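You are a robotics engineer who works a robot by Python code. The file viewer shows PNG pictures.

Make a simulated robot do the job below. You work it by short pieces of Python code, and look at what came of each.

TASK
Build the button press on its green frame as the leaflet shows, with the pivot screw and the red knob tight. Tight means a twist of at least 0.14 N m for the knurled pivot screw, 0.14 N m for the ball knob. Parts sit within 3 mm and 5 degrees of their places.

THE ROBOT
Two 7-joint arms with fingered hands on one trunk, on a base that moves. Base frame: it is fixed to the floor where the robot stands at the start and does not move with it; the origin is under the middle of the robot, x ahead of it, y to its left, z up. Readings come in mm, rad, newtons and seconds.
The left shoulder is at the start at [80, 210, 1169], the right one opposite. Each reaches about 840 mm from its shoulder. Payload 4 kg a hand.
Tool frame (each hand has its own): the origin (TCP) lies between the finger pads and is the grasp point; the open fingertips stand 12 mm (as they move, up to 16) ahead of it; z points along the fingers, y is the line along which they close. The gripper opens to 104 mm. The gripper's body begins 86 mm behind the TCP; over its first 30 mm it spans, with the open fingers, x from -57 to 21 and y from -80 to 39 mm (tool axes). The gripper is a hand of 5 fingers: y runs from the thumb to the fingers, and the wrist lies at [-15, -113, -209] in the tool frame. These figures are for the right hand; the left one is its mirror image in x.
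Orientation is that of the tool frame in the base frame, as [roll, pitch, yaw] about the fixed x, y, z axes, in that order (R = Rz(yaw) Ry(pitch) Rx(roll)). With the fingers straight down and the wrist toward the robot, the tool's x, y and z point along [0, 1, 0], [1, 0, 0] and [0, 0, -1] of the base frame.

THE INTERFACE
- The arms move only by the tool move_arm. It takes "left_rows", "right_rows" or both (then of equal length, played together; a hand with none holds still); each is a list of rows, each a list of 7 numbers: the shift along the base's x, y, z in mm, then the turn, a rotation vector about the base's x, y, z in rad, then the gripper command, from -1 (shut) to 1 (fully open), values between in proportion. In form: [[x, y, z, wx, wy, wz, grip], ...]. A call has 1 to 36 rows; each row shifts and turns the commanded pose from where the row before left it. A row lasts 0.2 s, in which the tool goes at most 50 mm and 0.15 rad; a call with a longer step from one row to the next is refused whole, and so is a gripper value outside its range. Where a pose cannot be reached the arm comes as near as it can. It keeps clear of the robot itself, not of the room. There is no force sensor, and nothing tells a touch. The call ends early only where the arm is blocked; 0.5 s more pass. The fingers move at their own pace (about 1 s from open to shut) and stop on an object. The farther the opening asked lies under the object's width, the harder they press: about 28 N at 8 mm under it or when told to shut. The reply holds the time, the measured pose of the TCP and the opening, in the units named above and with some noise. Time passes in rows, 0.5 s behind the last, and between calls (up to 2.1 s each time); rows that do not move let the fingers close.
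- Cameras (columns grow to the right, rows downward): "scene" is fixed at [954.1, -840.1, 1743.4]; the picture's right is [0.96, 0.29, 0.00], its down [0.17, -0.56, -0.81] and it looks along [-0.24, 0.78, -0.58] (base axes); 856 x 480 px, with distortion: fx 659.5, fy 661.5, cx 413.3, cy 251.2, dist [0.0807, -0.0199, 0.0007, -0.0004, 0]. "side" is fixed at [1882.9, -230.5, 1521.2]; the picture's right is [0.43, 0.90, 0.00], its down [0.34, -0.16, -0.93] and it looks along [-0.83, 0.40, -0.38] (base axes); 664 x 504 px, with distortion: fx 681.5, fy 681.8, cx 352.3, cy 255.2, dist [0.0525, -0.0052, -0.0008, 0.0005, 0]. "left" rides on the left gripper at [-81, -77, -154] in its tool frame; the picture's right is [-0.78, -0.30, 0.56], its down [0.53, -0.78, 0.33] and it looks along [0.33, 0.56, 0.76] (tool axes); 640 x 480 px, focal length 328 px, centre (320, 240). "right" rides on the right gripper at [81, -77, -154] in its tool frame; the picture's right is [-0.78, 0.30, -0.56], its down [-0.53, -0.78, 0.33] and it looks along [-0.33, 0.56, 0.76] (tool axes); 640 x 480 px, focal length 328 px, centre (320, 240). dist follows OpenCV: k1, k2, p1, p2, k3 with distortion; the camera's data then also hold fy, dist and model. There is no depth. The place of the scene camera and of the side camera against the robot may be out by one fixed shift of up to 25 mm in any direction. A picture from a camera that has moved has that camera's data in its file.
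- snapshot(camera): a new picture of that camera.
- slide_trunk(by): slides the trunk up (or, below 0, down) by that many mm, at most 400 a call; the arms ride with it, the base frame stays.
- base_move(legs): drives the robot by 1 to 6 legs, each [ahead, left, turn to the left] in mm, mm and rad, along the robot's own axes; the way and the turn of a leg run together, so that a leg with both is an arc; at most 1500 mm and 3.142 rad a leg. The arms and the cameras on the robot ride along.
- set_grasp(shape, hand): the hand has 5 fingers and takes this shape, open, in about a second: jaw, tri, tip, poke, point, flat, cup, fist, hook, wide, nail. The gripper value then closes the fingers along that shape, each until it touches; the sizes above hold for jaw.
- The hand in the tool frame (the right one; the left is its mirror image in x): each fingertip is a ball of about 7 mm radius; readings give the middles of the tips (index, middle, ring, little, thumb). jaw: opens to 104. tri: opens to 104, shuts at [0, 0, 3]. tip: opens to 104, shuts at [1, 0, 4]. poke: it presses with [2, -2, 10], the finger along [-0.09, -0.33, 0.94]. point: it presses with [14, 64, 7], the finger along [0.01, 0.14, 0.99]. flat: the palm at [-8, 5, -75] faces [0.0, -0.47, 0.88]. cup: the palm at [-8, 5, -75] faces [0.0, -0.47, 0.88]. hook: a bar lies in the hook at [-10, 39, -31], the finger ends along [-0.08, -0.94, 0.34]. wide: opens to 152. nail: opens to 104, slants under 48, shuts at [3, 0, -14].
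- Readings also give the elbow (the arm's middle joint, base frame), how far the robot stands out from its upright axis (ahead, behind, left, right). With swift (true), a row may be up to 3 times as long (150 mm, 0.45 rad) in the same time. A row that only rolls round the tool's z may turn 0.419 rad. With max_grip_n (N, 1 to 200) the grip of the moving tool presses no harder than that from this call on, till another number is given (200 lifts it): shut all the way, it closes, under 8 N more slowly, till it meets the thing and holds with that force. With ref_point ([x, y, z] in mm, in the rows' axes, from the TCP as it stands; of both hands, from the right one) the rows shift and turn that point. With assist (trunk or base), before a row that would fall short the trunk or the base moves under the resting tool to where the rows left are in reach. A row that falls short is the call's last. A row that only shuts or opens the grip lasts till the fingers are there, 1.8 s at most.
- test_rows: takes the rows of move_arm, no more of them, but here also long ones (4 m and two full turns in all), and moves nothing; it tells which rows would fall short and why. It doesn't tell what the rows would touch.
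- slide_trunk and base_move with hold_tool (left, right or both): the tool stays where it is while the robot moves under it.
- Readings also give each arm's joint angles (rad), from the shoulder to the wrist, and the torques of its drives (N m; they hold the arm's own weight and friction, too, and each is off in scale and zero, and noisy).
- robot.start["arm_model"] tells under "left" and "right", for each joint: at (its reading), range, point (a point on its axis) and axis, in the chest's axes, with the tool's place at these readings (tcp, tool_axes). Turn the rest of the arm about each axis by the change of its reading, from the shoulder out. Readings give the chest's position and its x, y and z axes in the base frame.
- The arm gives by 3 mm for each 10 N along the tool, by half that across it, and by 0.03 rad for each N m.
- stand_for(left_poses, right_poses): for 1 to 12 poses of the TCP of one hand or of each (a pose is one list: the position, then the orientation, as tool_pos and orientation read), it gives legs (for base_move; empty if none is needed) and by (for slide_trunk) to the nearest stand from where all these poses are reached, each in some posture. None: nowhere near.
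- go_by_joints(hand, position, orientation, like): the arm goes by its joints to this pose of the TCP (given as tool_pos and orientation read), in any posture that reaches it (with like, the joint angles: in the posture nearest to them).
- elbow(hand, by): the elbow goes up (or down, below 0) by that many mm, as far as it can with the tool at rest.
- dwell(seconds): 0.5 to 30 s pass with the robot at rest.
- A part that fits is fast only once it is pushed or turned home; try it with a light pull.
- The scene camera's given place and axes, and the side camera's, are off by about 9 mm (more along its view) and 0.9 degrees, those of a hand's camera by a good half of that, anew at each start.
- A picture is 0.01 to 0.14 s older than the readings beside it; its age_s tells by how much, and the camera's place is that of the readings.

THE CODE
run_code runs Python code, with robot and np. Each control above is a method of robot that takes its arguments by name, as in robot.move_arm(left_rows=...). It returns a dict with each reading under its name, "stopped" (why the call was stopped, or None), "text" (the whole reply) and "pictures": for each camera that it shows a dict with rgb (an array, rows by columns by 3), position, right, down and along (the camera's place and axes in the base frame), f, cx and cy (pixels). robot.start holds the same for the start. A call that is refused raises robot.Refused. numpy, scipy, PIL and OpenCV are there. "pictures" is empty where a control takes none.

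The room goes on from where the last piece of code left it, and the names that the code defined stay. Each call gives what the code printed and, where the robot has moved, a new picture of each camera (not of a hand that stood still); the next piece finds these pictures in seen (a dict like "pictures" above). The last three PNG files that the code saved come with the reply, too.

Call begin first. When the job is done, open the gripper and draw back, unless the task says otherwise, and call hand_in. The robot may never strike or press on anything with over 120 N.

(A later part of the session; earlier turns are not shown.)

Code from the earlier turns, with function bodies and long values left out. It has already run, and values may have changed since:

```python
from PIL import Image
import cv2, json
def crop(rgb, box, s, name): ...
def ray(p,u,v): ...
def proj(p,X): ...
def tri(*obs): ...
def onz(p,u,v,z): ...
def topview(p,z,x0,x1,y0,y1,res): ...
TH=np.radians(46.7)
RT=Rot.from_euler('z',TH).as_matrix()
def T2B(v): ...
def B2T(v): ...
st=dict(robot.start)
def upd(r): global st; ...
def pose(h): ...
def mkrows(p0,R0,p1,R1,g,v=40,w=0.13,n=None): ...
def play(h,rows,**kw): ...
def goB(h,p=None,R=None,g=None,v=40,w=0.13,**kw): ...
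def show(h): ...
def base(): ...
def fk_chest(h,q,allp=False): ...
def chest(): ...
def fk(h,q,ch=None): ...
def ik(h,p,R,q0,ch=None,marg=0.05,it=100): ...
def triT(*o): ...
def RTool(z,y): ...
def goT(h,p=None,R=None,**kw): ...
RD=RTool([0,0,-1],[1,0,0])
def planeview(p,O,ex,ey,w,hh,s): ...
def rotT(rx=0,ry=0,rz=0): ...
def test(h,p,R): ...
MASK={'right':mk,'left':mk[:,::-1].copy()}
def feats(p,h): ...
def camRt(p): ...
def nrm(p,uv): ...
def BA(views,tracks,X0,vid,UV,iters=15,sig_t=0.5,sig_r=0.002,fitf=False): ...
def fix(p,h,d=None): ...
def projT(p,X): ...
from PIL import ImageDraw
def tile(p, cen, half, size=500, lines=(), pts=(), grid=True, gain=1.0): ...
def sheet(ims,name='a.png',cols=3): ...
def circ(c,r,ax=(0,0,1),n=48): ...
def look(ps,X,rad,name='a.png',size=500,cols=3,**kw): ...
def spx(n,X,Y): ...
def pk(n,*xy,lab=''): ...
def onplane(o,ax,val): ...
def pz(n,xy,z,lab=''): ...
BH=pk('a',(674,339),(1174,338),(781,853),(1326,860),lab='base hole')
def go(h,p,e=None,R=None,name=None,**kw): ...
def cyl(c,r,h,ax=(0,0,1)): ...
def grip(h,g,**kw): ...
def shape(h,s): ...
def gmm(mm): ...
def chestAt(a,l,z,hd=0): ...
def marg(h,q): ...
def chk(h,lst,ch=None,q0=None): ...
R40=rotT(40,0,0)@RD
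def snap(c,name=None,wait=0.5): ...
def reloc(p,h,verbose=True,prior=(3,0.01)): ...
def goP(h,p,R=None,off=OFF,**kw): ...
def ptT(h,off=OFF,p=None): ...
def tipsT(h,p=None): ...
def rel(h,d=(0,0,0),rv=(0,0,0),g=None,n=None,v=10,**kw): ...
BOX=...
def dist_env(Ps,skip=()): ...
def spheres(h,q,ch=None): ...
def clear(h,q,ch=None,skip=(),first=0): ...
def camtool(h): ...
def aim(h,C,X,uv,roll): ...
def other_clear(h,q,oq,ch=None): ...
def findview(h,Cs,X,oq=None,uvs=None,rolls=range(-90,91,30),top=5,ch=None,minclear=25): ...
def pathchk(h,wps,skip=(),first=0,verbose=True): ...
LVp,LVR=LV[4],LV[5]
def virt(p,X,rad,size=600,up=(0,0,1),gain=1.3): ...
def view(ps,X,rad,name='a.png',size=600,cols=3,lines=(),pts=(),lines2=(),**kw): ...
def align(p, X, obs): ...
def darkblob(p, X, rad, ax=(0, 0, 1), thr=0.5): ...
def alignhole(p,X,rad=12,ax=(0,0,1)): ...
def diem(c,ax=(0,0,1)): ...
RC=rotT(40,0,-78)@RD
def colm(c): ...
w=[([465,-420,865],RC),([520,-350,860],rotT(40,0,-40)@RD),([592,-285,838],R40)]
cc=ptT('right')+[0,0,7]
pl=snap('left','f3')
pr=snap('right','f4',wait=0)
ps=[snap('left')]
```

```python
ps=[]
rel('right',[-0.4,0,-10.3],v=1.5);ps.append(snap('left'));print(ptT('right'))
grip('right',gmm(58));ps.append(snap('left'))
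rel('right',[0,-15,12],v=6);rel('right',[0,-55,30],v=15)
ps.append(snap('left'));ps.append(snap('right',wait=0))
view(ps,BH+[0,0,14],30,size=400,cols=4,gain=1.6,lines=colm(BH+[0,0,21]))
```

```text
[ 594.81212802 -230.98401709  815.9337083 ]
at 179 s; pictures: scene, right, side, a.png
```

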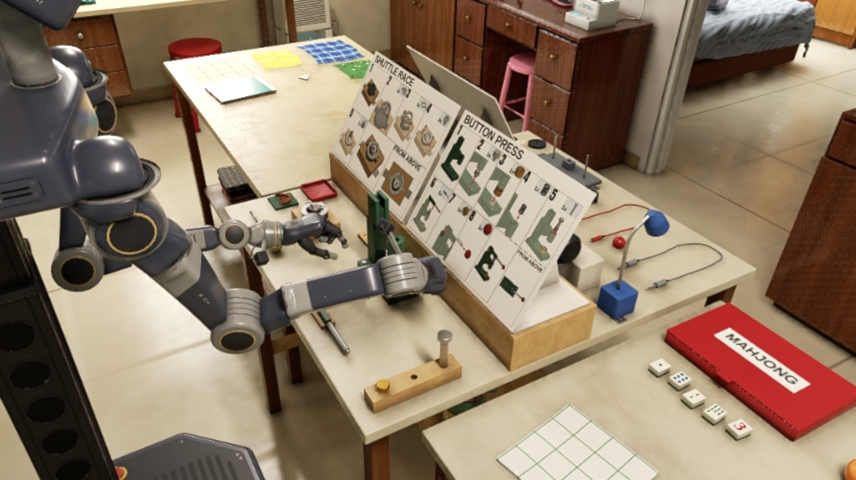

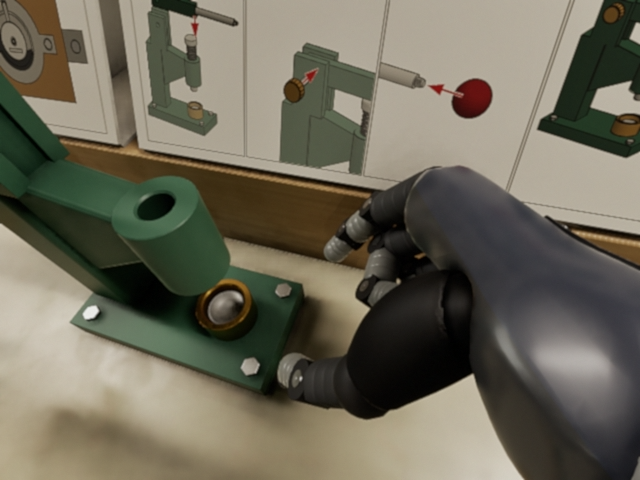

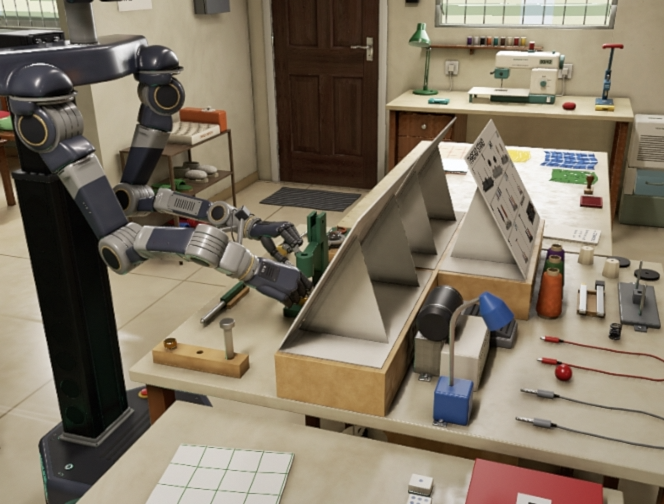

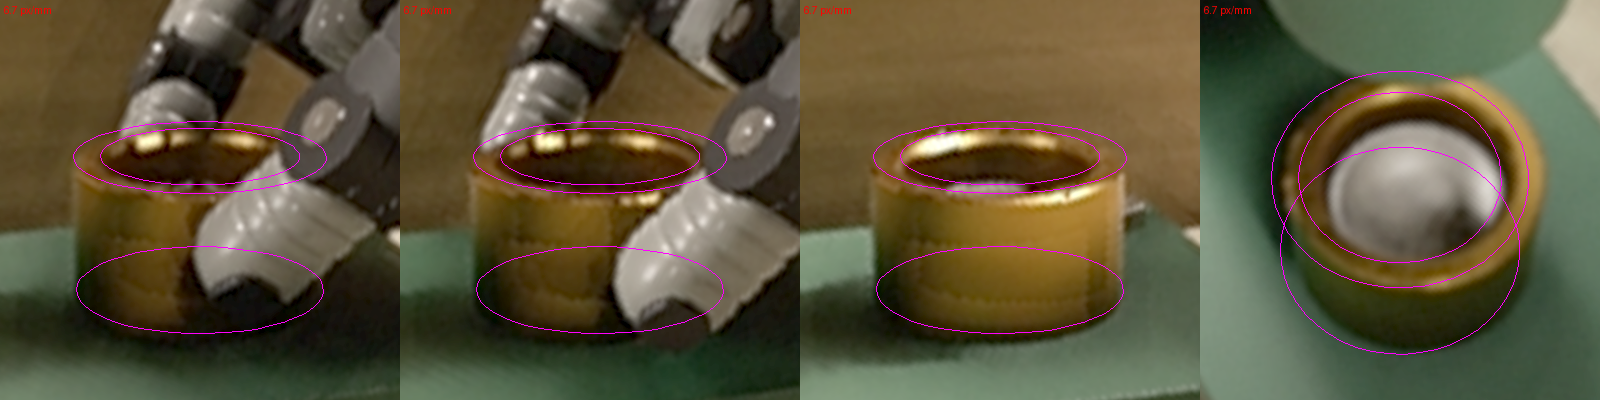

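```python
del BOX['collar'];BOX['die']=([573,-250,800],[612,-211,823])
w=[([520,-340,920],rotT(25,0,0)@RD),([440,-350,1000],rotT(0,-25,0)@RD)];pathchk('right',w)
w2=[([480,-60,920],LVR),([440,60,1000],rotT(0,-25,0)@RD)];pathchk('left',w2)
for p,R in w:goT('right',p,R,v=30)
for p,R in w2:goT('left',p,R,v=30)
upd(robot.slide_trunk(by=100))
upd(robot.base_move(legs=[[-250,0,0]]));base()
for q in ([0,0.1,0,2.2,0,-1.6,0],[0,-0.1,0,2.2,0,-1.45,0],[0,0.3,0,2.3,0,-1.8,0]):
    P,R,pts=fk('right',q);print(q,B2T(P-chest()[0]).round(),B2T(R[:,2]).round(2),B2T(pts[3]-chest()[0]).round())
show('left');show('right')
```

```text
path [ 520 -340  920] clear (34.8, 'lbox') other 146 ik 0.0 [-0.02  0.44  0.38  1.75  0.4  -1.64 -0.08]
path [ 440 -350 1000] clear (90.8, 'arm') other 166 ik 0.0 [-0.17  0.04  0.26  2.4   0.08 -1.37 -0.07]
path [480 -60 920] clear (44.6, 'col') other 144 ik 0.0 [ 0.71 -0.42 -0.78  2.04  0.32 -0.4  -0.56]
path [ 440   60 1000] clear (81.2, 'shuttle') other 178 ik 0.0 [ 1.17  0.08 -1.17  2.41  0.04 -1.36  0.06]
base T [-253. -138.] hd -0.2 out [485.0, 270.0, 300.0, 287.0] chest z 1299.3
[0, 0.1, 0, 2.2, 0, -1.6, 0] [ 422. -196. -288.] [ 0.06 -0.   -1.  ] [  87. -210. -300.]
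[0, -0.1, 0, 2.2, 0, -1.45, 0] [ 390. -196. -336.] [ 0.01  0.   -1.  ] [  27. -210. -296.]
[0, 0.3, 0, 2.3, 0, -1.8, 0] [ 428. -196. -214.] [ 0.16 -0.   -0.99] [ 146. -211. -292.]
left T pos [ 188.6   61.6 1099.6] z [ 0.429  0.    -0.903] y [ 0.903 -0.002  0.429] gap 18.8 q [0.929, 0.047, -0.913, 2.416, 0.031, -1.354, 0.017]
right T pos [ 188.2 -347.1 1099.8] z [ 0.425  0.006 -0.905] y [0.905 0.005 0.425] gap 59.0 q [-0.208, 0.044, 0.302, 2.405, 0.087, -1.367, -0.073]
at 189 s; pictures: scene, right, left, side
```

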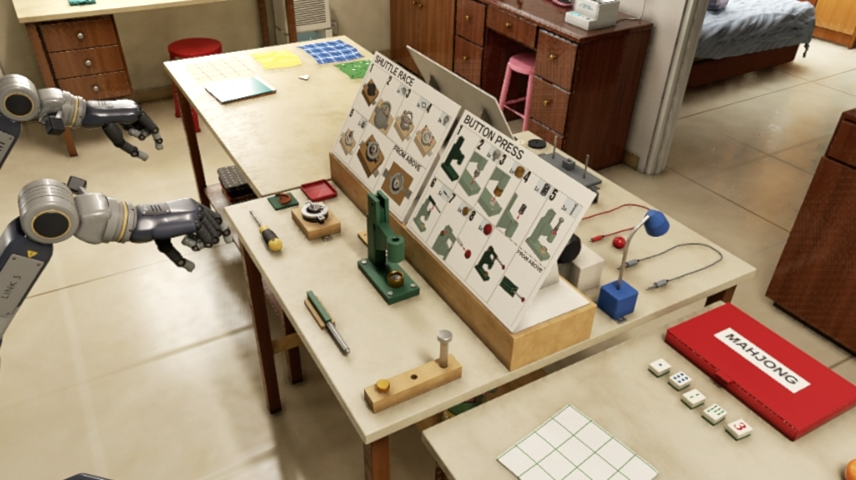

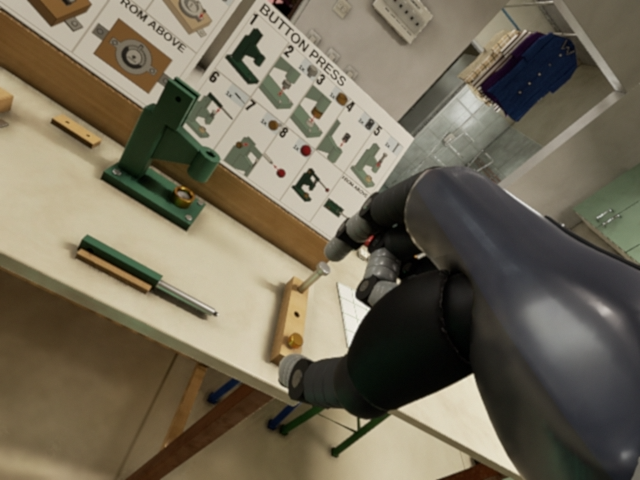

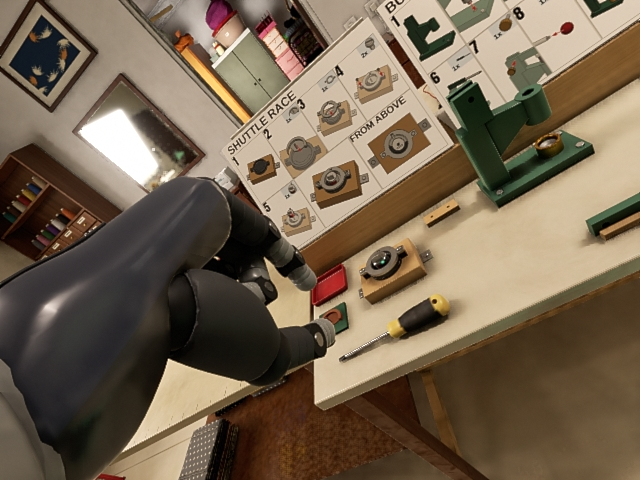

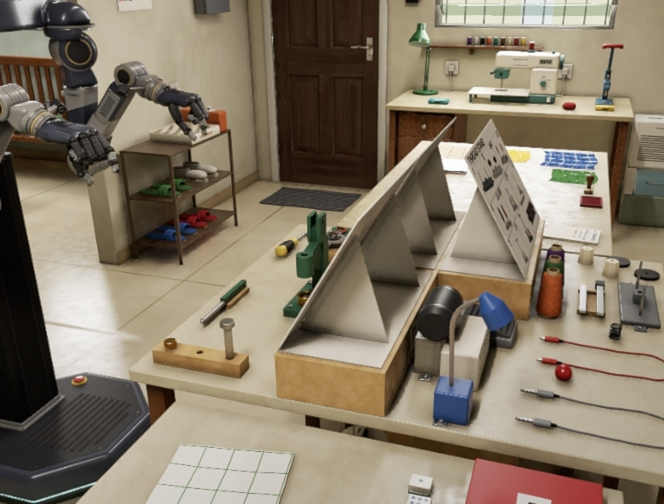

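```python
SUR=[]
def sur():
    a=snap('left');b=snap('right',wait=0);SUR.extend([('left',a),('right',b)]);return [a,b]
def turnto(deg):
    hd=st['robot x, y, heading'][2]-TH;d=(np.radians(deg)-hd+np.pi)%(2*np.pi)-np.pi
    return upd(robot.base_move(legs=[[0,0,float(d)]]))
ims=[]
for d in (-45,-90):
    turnto(d);ims+=sur()
base()
def topT(p,z,a0,a1,l0,l1,res,mask=None):
    As=np.arange(a1,a0,-res);Ls=np.arange(l1,l0,-res)
    X,Y=np.meshgrid(As,Ls,indexing='ij');Pn=np.stack([X,Y,np.full(X.shape,z)],-1)@RT.T
    rel_=Pn-np.array(p['position']);dep=rel_@np.array(p['along']);uv=(proj(p,Pn)-.5).astype(np.float32)
    im=cv2.remap(np.asarray(p['rgb']),uv[...,0],uv[...,1],cv2.INTER_LINEAR)
    m=cv2.remap(mask if mask is not None else np.full(p['rgb'].shape[:2],255,np.uint8),uv[...,0],uv[...,1],cv2.INTER_NEAREST)>0
    m&=dep>0;im[~m]=0;return im,m
def gridim(im,a0,a1,l0,l1,res,stp=500):
    im=Image.fromarray(im);d=ImageDraw.Draw(im)
    for a in range(int(np.ceil(a0/stp))*stp,a1,stp):y=(a1-a)/res;d.line([(0,y),(im.size[0],y)],fill=(0,255,255));d.text((2,y),'a%d'%a,fill=(255,0,0))
    for l in range(int(np.ceil(l0/stp))*stp,l1,stp):x=(l1-l)/res;d.line([(x,0),(x,im.size[1])],fill=(0,255,255));d.text((x+2,2),'l%d'%l,fill=(255,0,0))
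    return im
sheet([Image.fromarray(np.asarray(p['rgb'])) for p in ims],'a.png',2)
B_=(-1500,3000,-3500,500,6)
sheet([gridim(topT(p,0,*B_,MASK[h])[0],*B_) for h,p in SUR],'b.png',2)
```

```text
base T [-254. -138.] hd -90.1 out [485.0, 270.0, 300.0, 287.0] chest z 1298.9
at 195 s; pictures: scene, right, left, side, a.png, b.png
```

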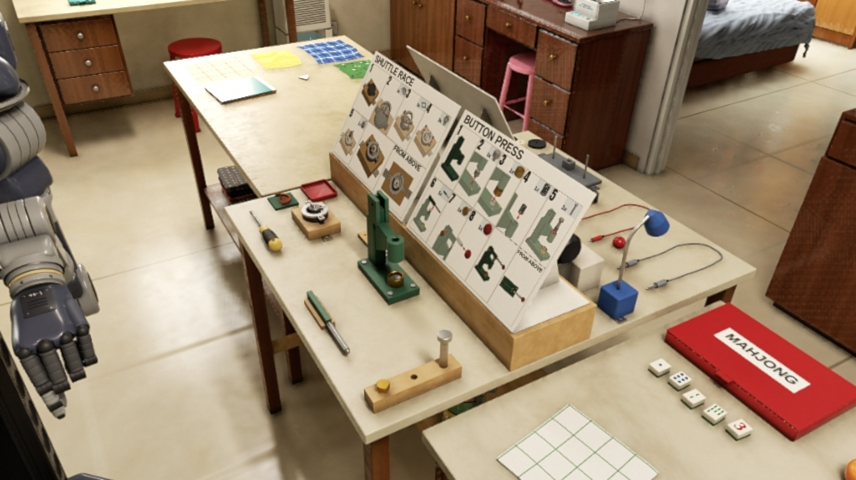

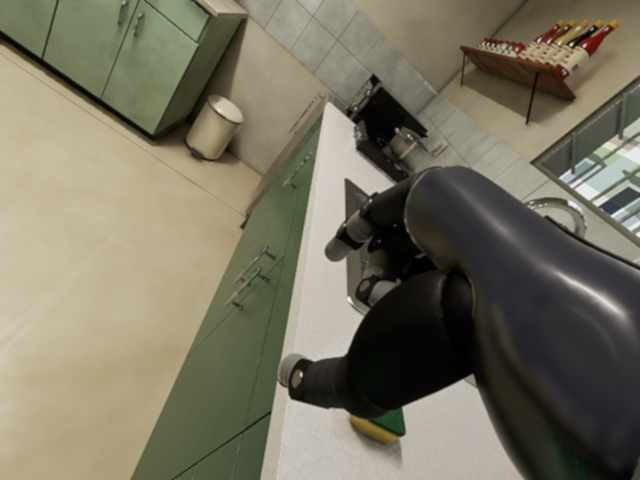

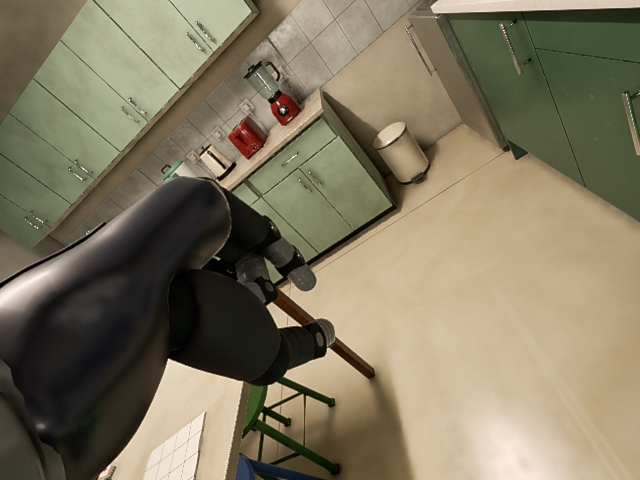

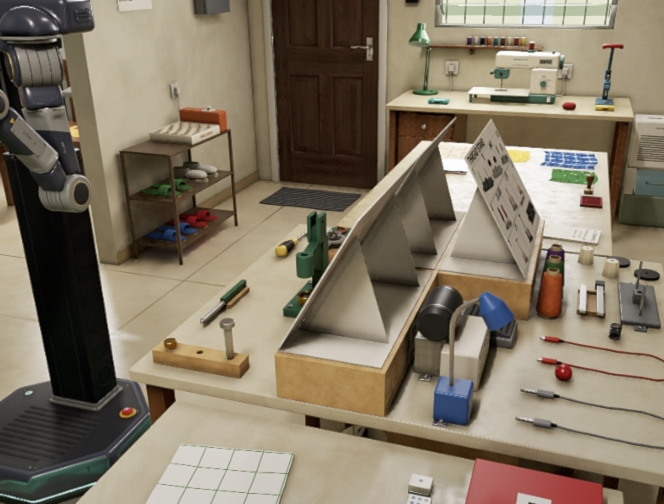

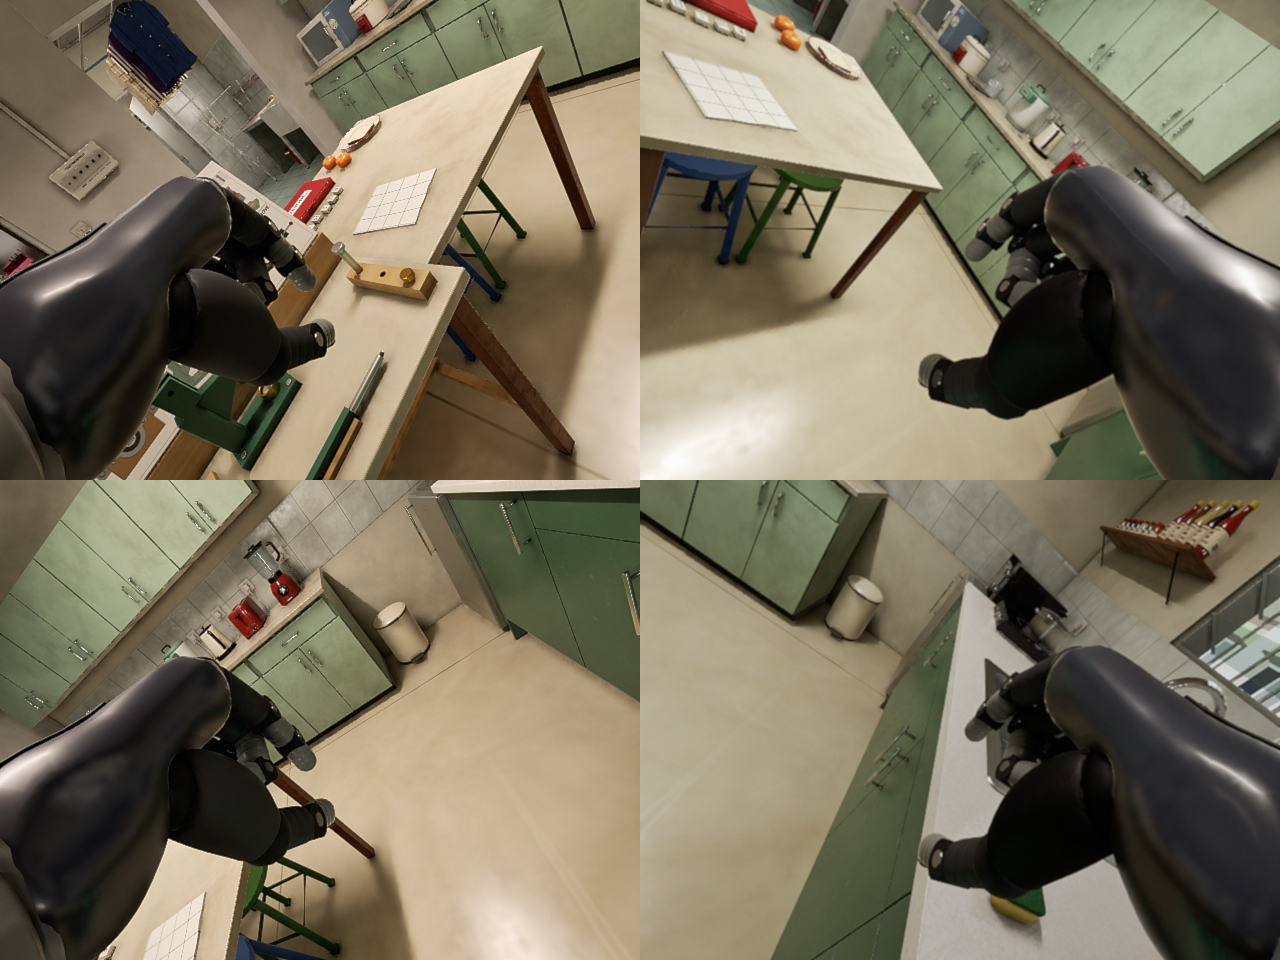

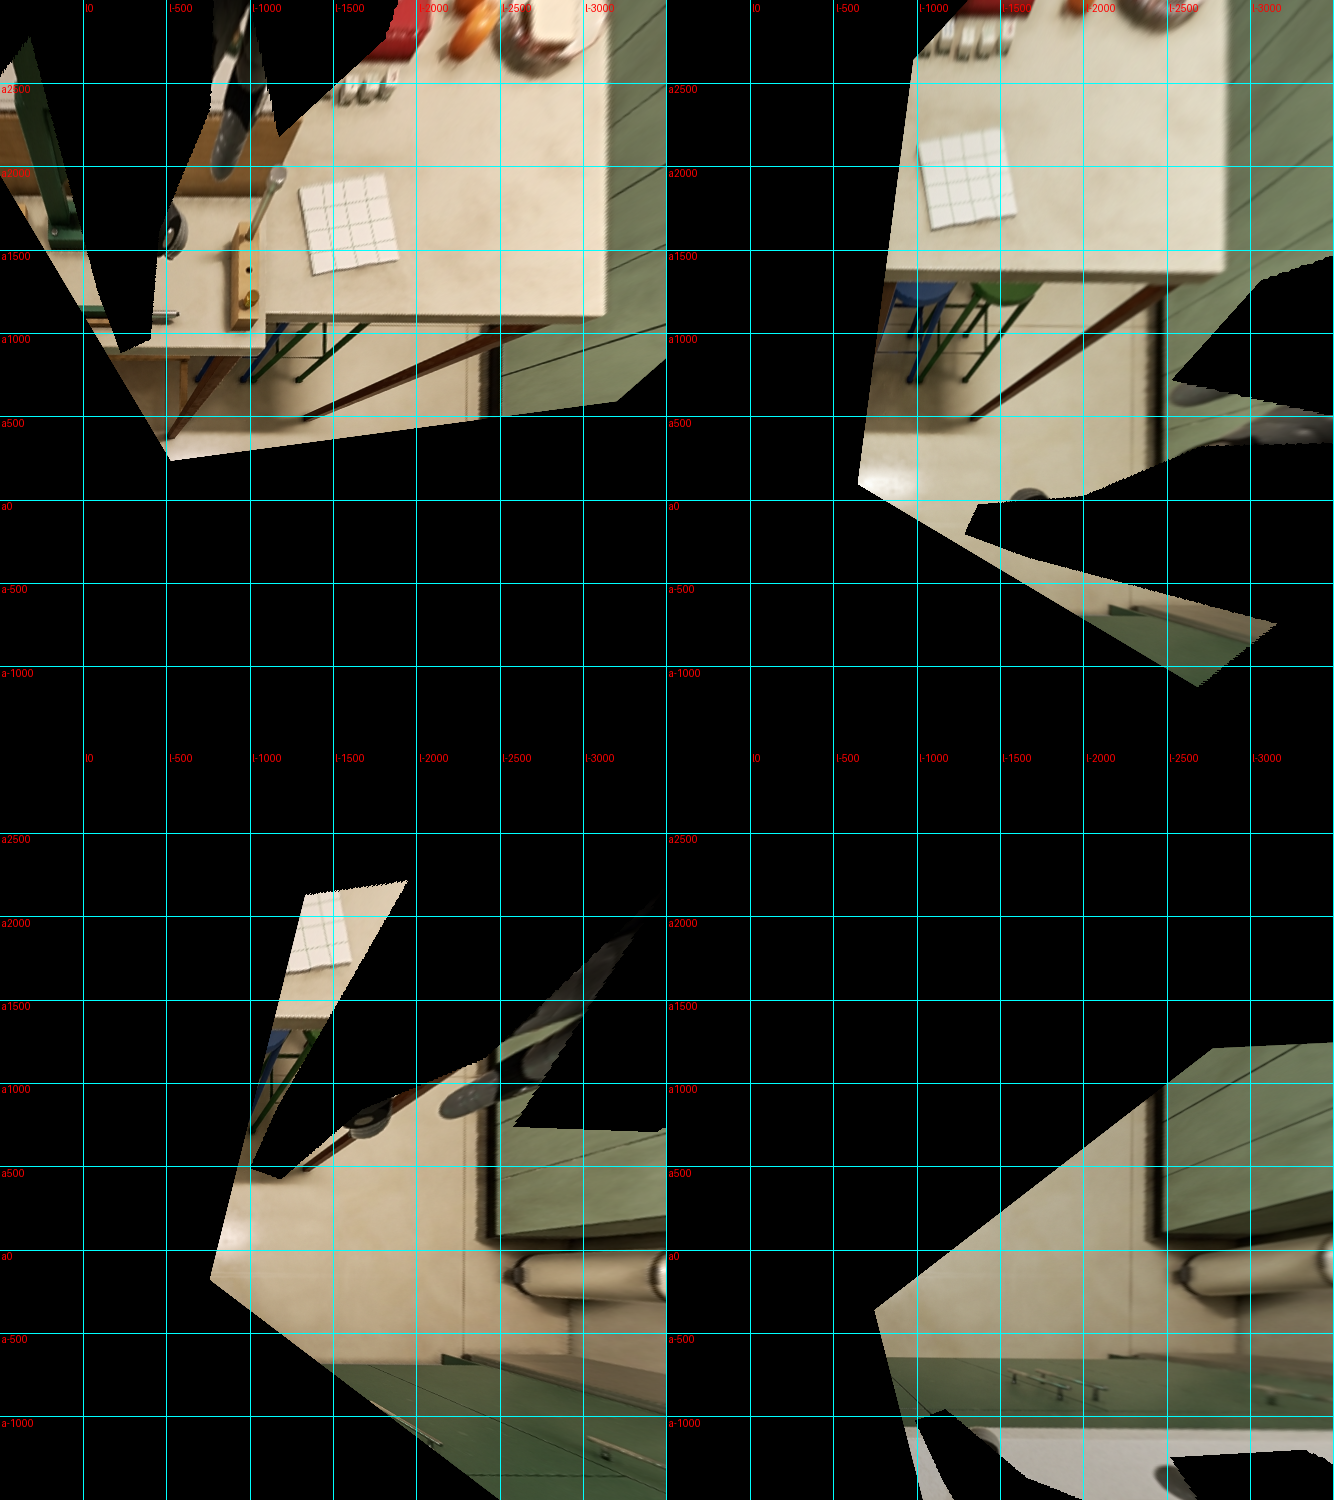

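```python
def driveto(a,l,deg=None):
    x,y,hd=st['robot x, y, heading'];d=T2B([a,l,0])[:2]-[x,y];c,s=np.cos(hd),np.sin(hd)
    legs=[[float(c*d[0]+s*d[1]),float(-s*d[0]+c*d[1]),0]]
    r=upd(robot.base_move(legs=legs))
    if deg is not None and not r.get('stopped'):r=turnto(deg)
    base();return r
print([onplane((SUR[3][1],u,v),2,880) for u,v in((325,103),(262,478))])
driveto(-90,-138);a=sur()
driveto(-90,-1100);b=sur()
turnto(-45);c=sur()
sheet([Image.fromarray(np.asarray(p['rgb'])) for p in a+b+c],'a.png',2)
```

```text
[array([ -576.9, -2230.4,   880. ]), array([-566.3, -578.6,  880. ])]
base T [ -87. -139.] hd -90.4 out [485.0, 270.0, 302.0, 285.0] chest z 1299.9
base T [  -86. -1082.] hd -89.7 out [484.0, 270.0, 300.0, 287.0] chest z 1299.1
at 206 s; pictures: scene, right, left, side, a.png
```

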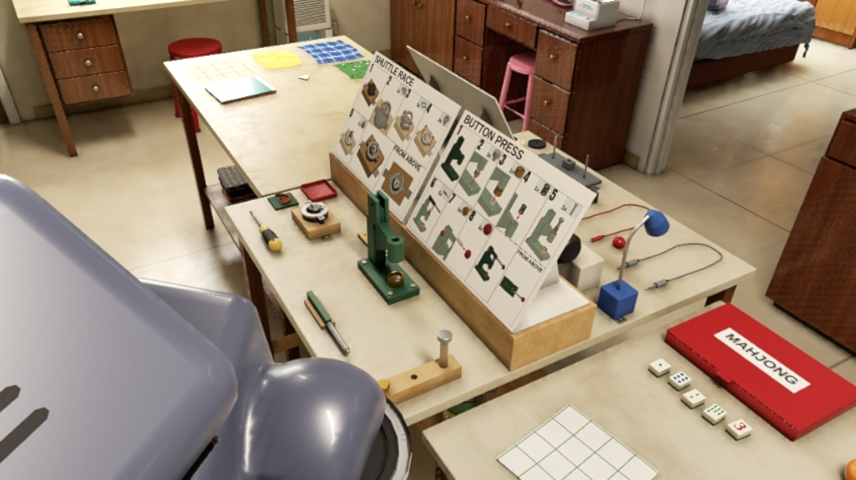

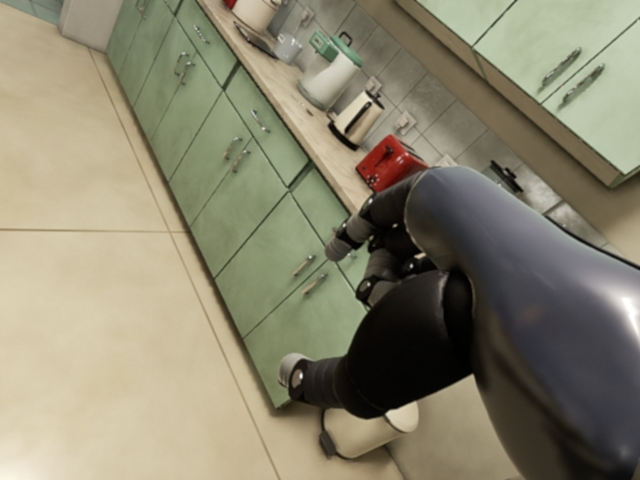

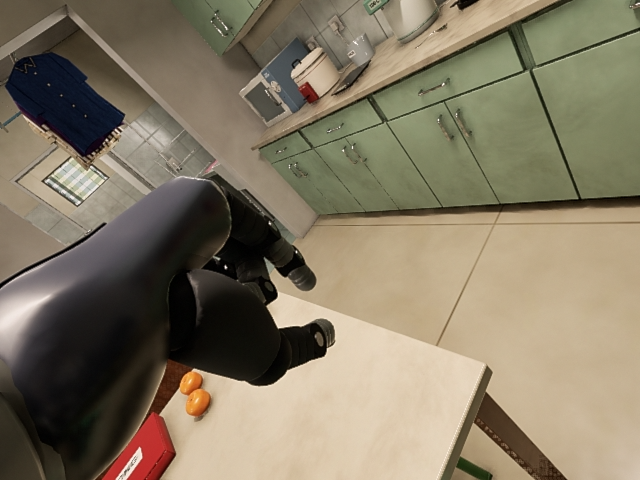

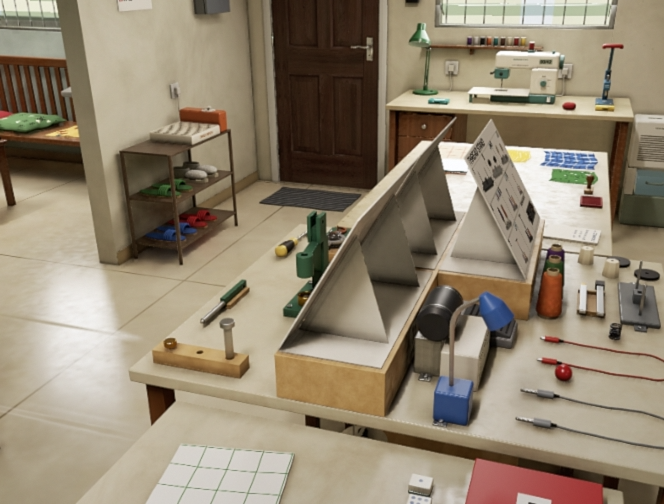

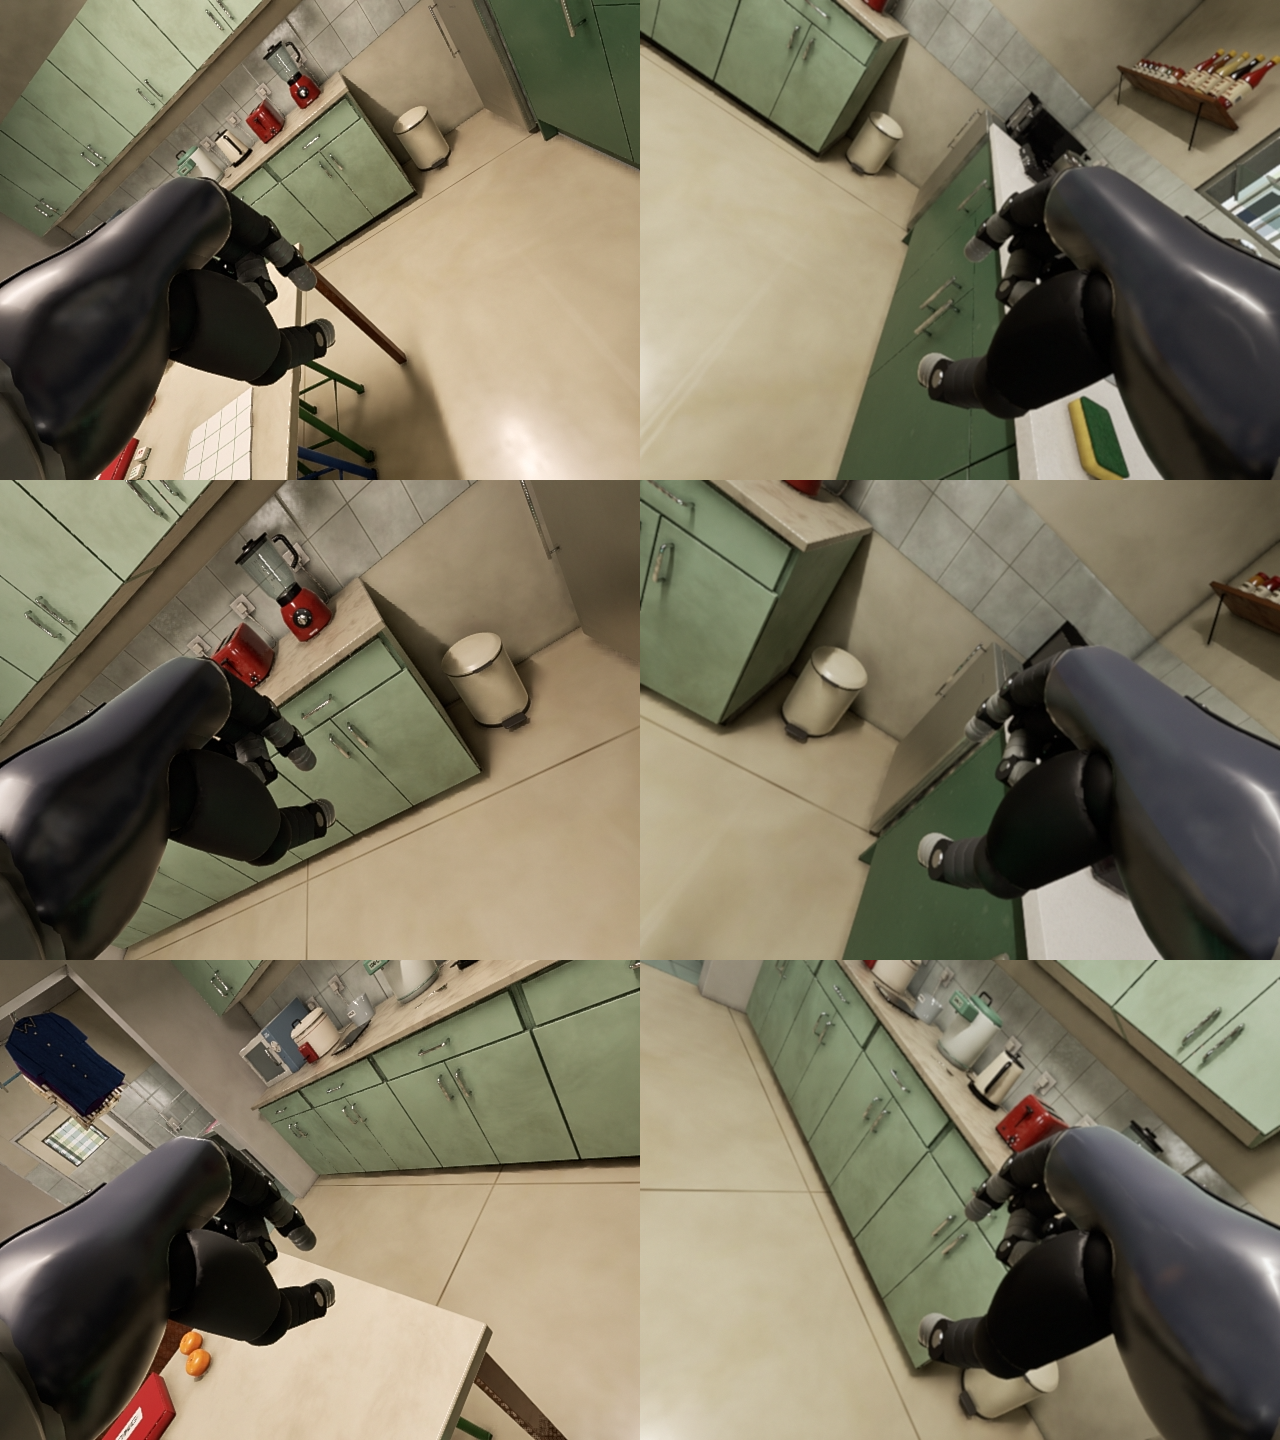

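```python
print('mah corner',triT((SUR[0][1],542,47),(SUR[1][1],302,190),(SUR[8][1],486,363)))
print('counter corner',triT((SUR[6][1],384,150),(SUR[7][1],167,64)))
upd(robot.slide_trunk(by=-70))
turnto(0);driveto(-90,-1850)
a=sur();driveto(900,-1850);b=sur();turnto(35);c=sur()
sheet([Image.fromarray(np.asarray(p['rgb'])) for p in a+b+c],'a.png',2)
B_=(500,3500,-2800,1200,6)
sheet([gridim(topT(p,0,*B_,MASK[h])[0],*B_) for h,p in SUR[-4:]],'b.png',2)
```

```text
mah corner (array([  454.9, -1375.6,   734.3]), [[0.7, 0.6], [0.3, -0.6], [-0.4, -0.2]])
counter corner (array([   59.4, -2318.3,   838.6]), [[-2.0, -3.6], [-2.9, 3.6]])
base T [  -97. -1835.] hd 0.1 out [485.0, 270.0, 302.0, 287.0] chest z 1229.1
base T [  900. -1855.] hd -0.4 out [484.0, 270.0, 301.0, 288.0] chest z 1228.2
at 224 s; pictures: scene, right, left, side, a.png, b.png
```

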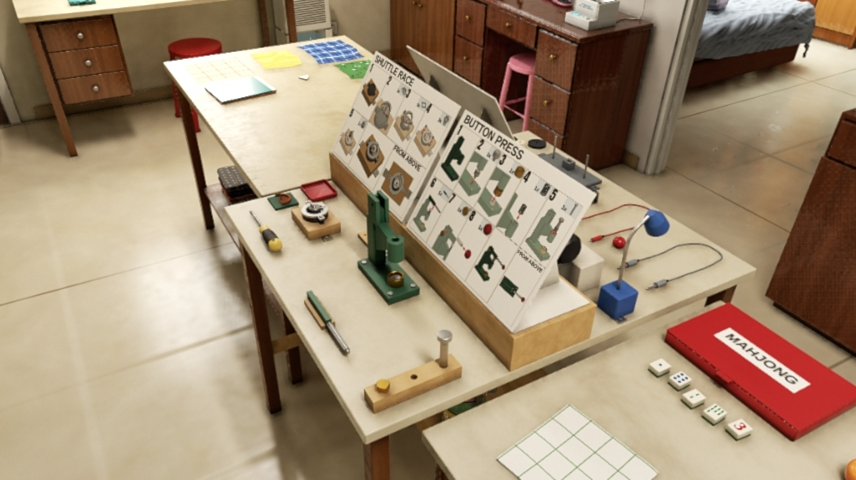

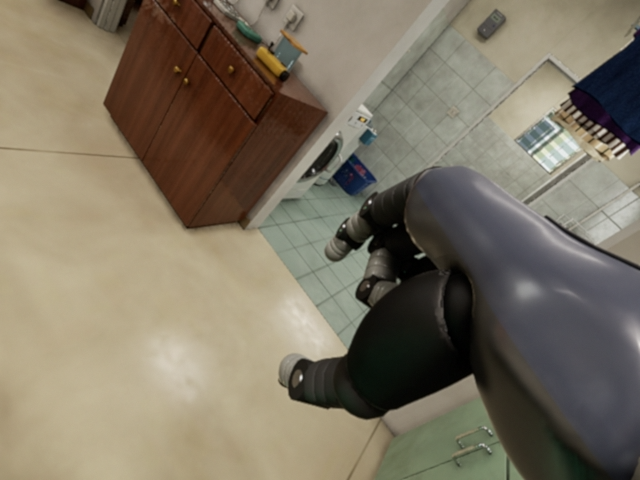

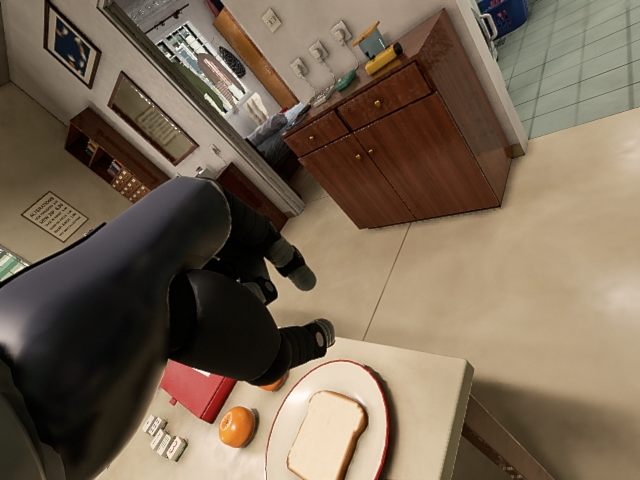

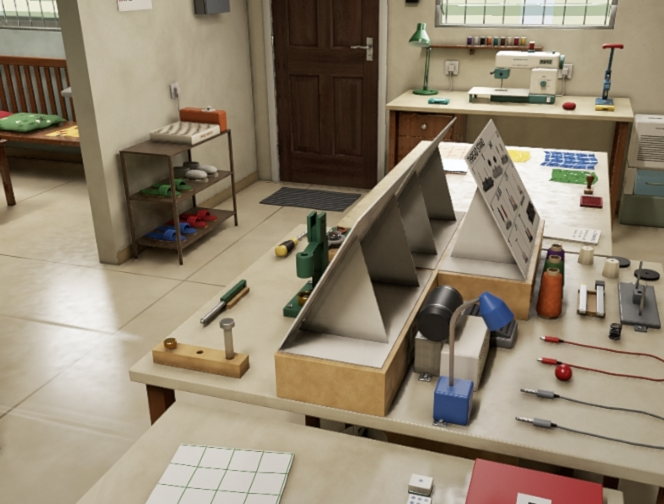

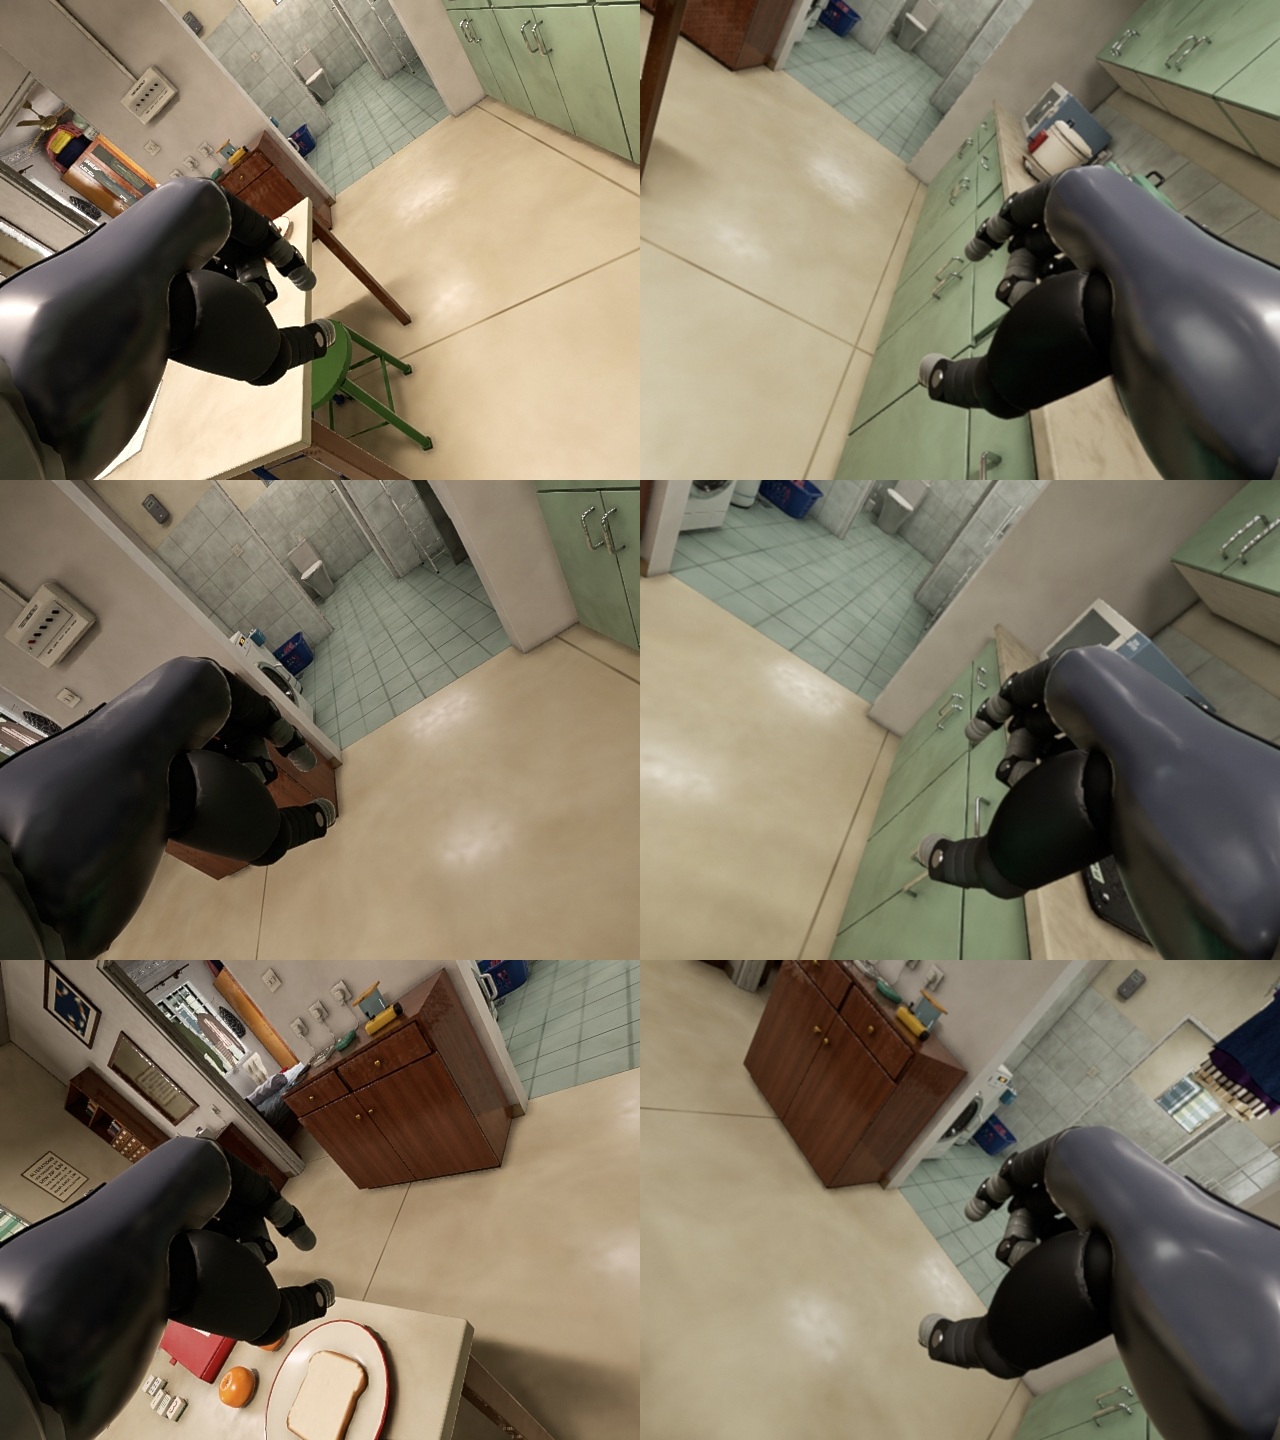

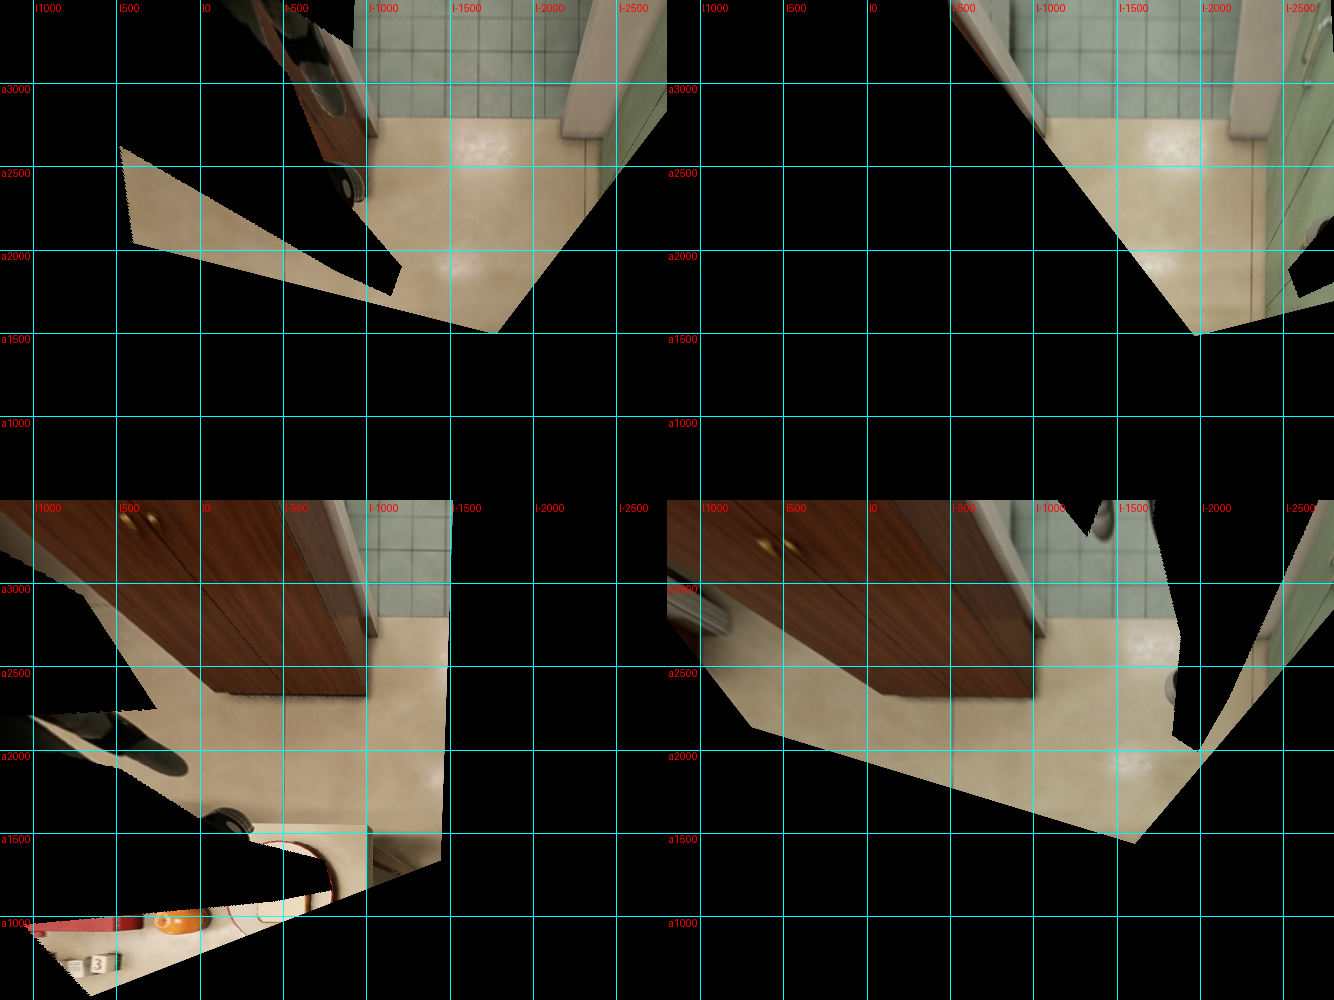

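```python
turnto(0);driveto(1840,-1850);turnto(90);a=sur()
upd(robot.slide_trunk(by=70))
driveto(1840,-900);b=sur()
sheet([Image.fromarray(np.asarray(p['rgb'])) for p in a+b],'a.png',2)
```

```text
base T [ 1843. -1845.] hd 0.3 out [484.0, 270.0, 300.0, 288.0] chest z 1227.7
base T [1832. -904.] hd 92.5 out [485.0, 270.0, 300.0, 289.0] chest z 1298.6
at 244 s; pictures: scene, right, left, side, a.png
```

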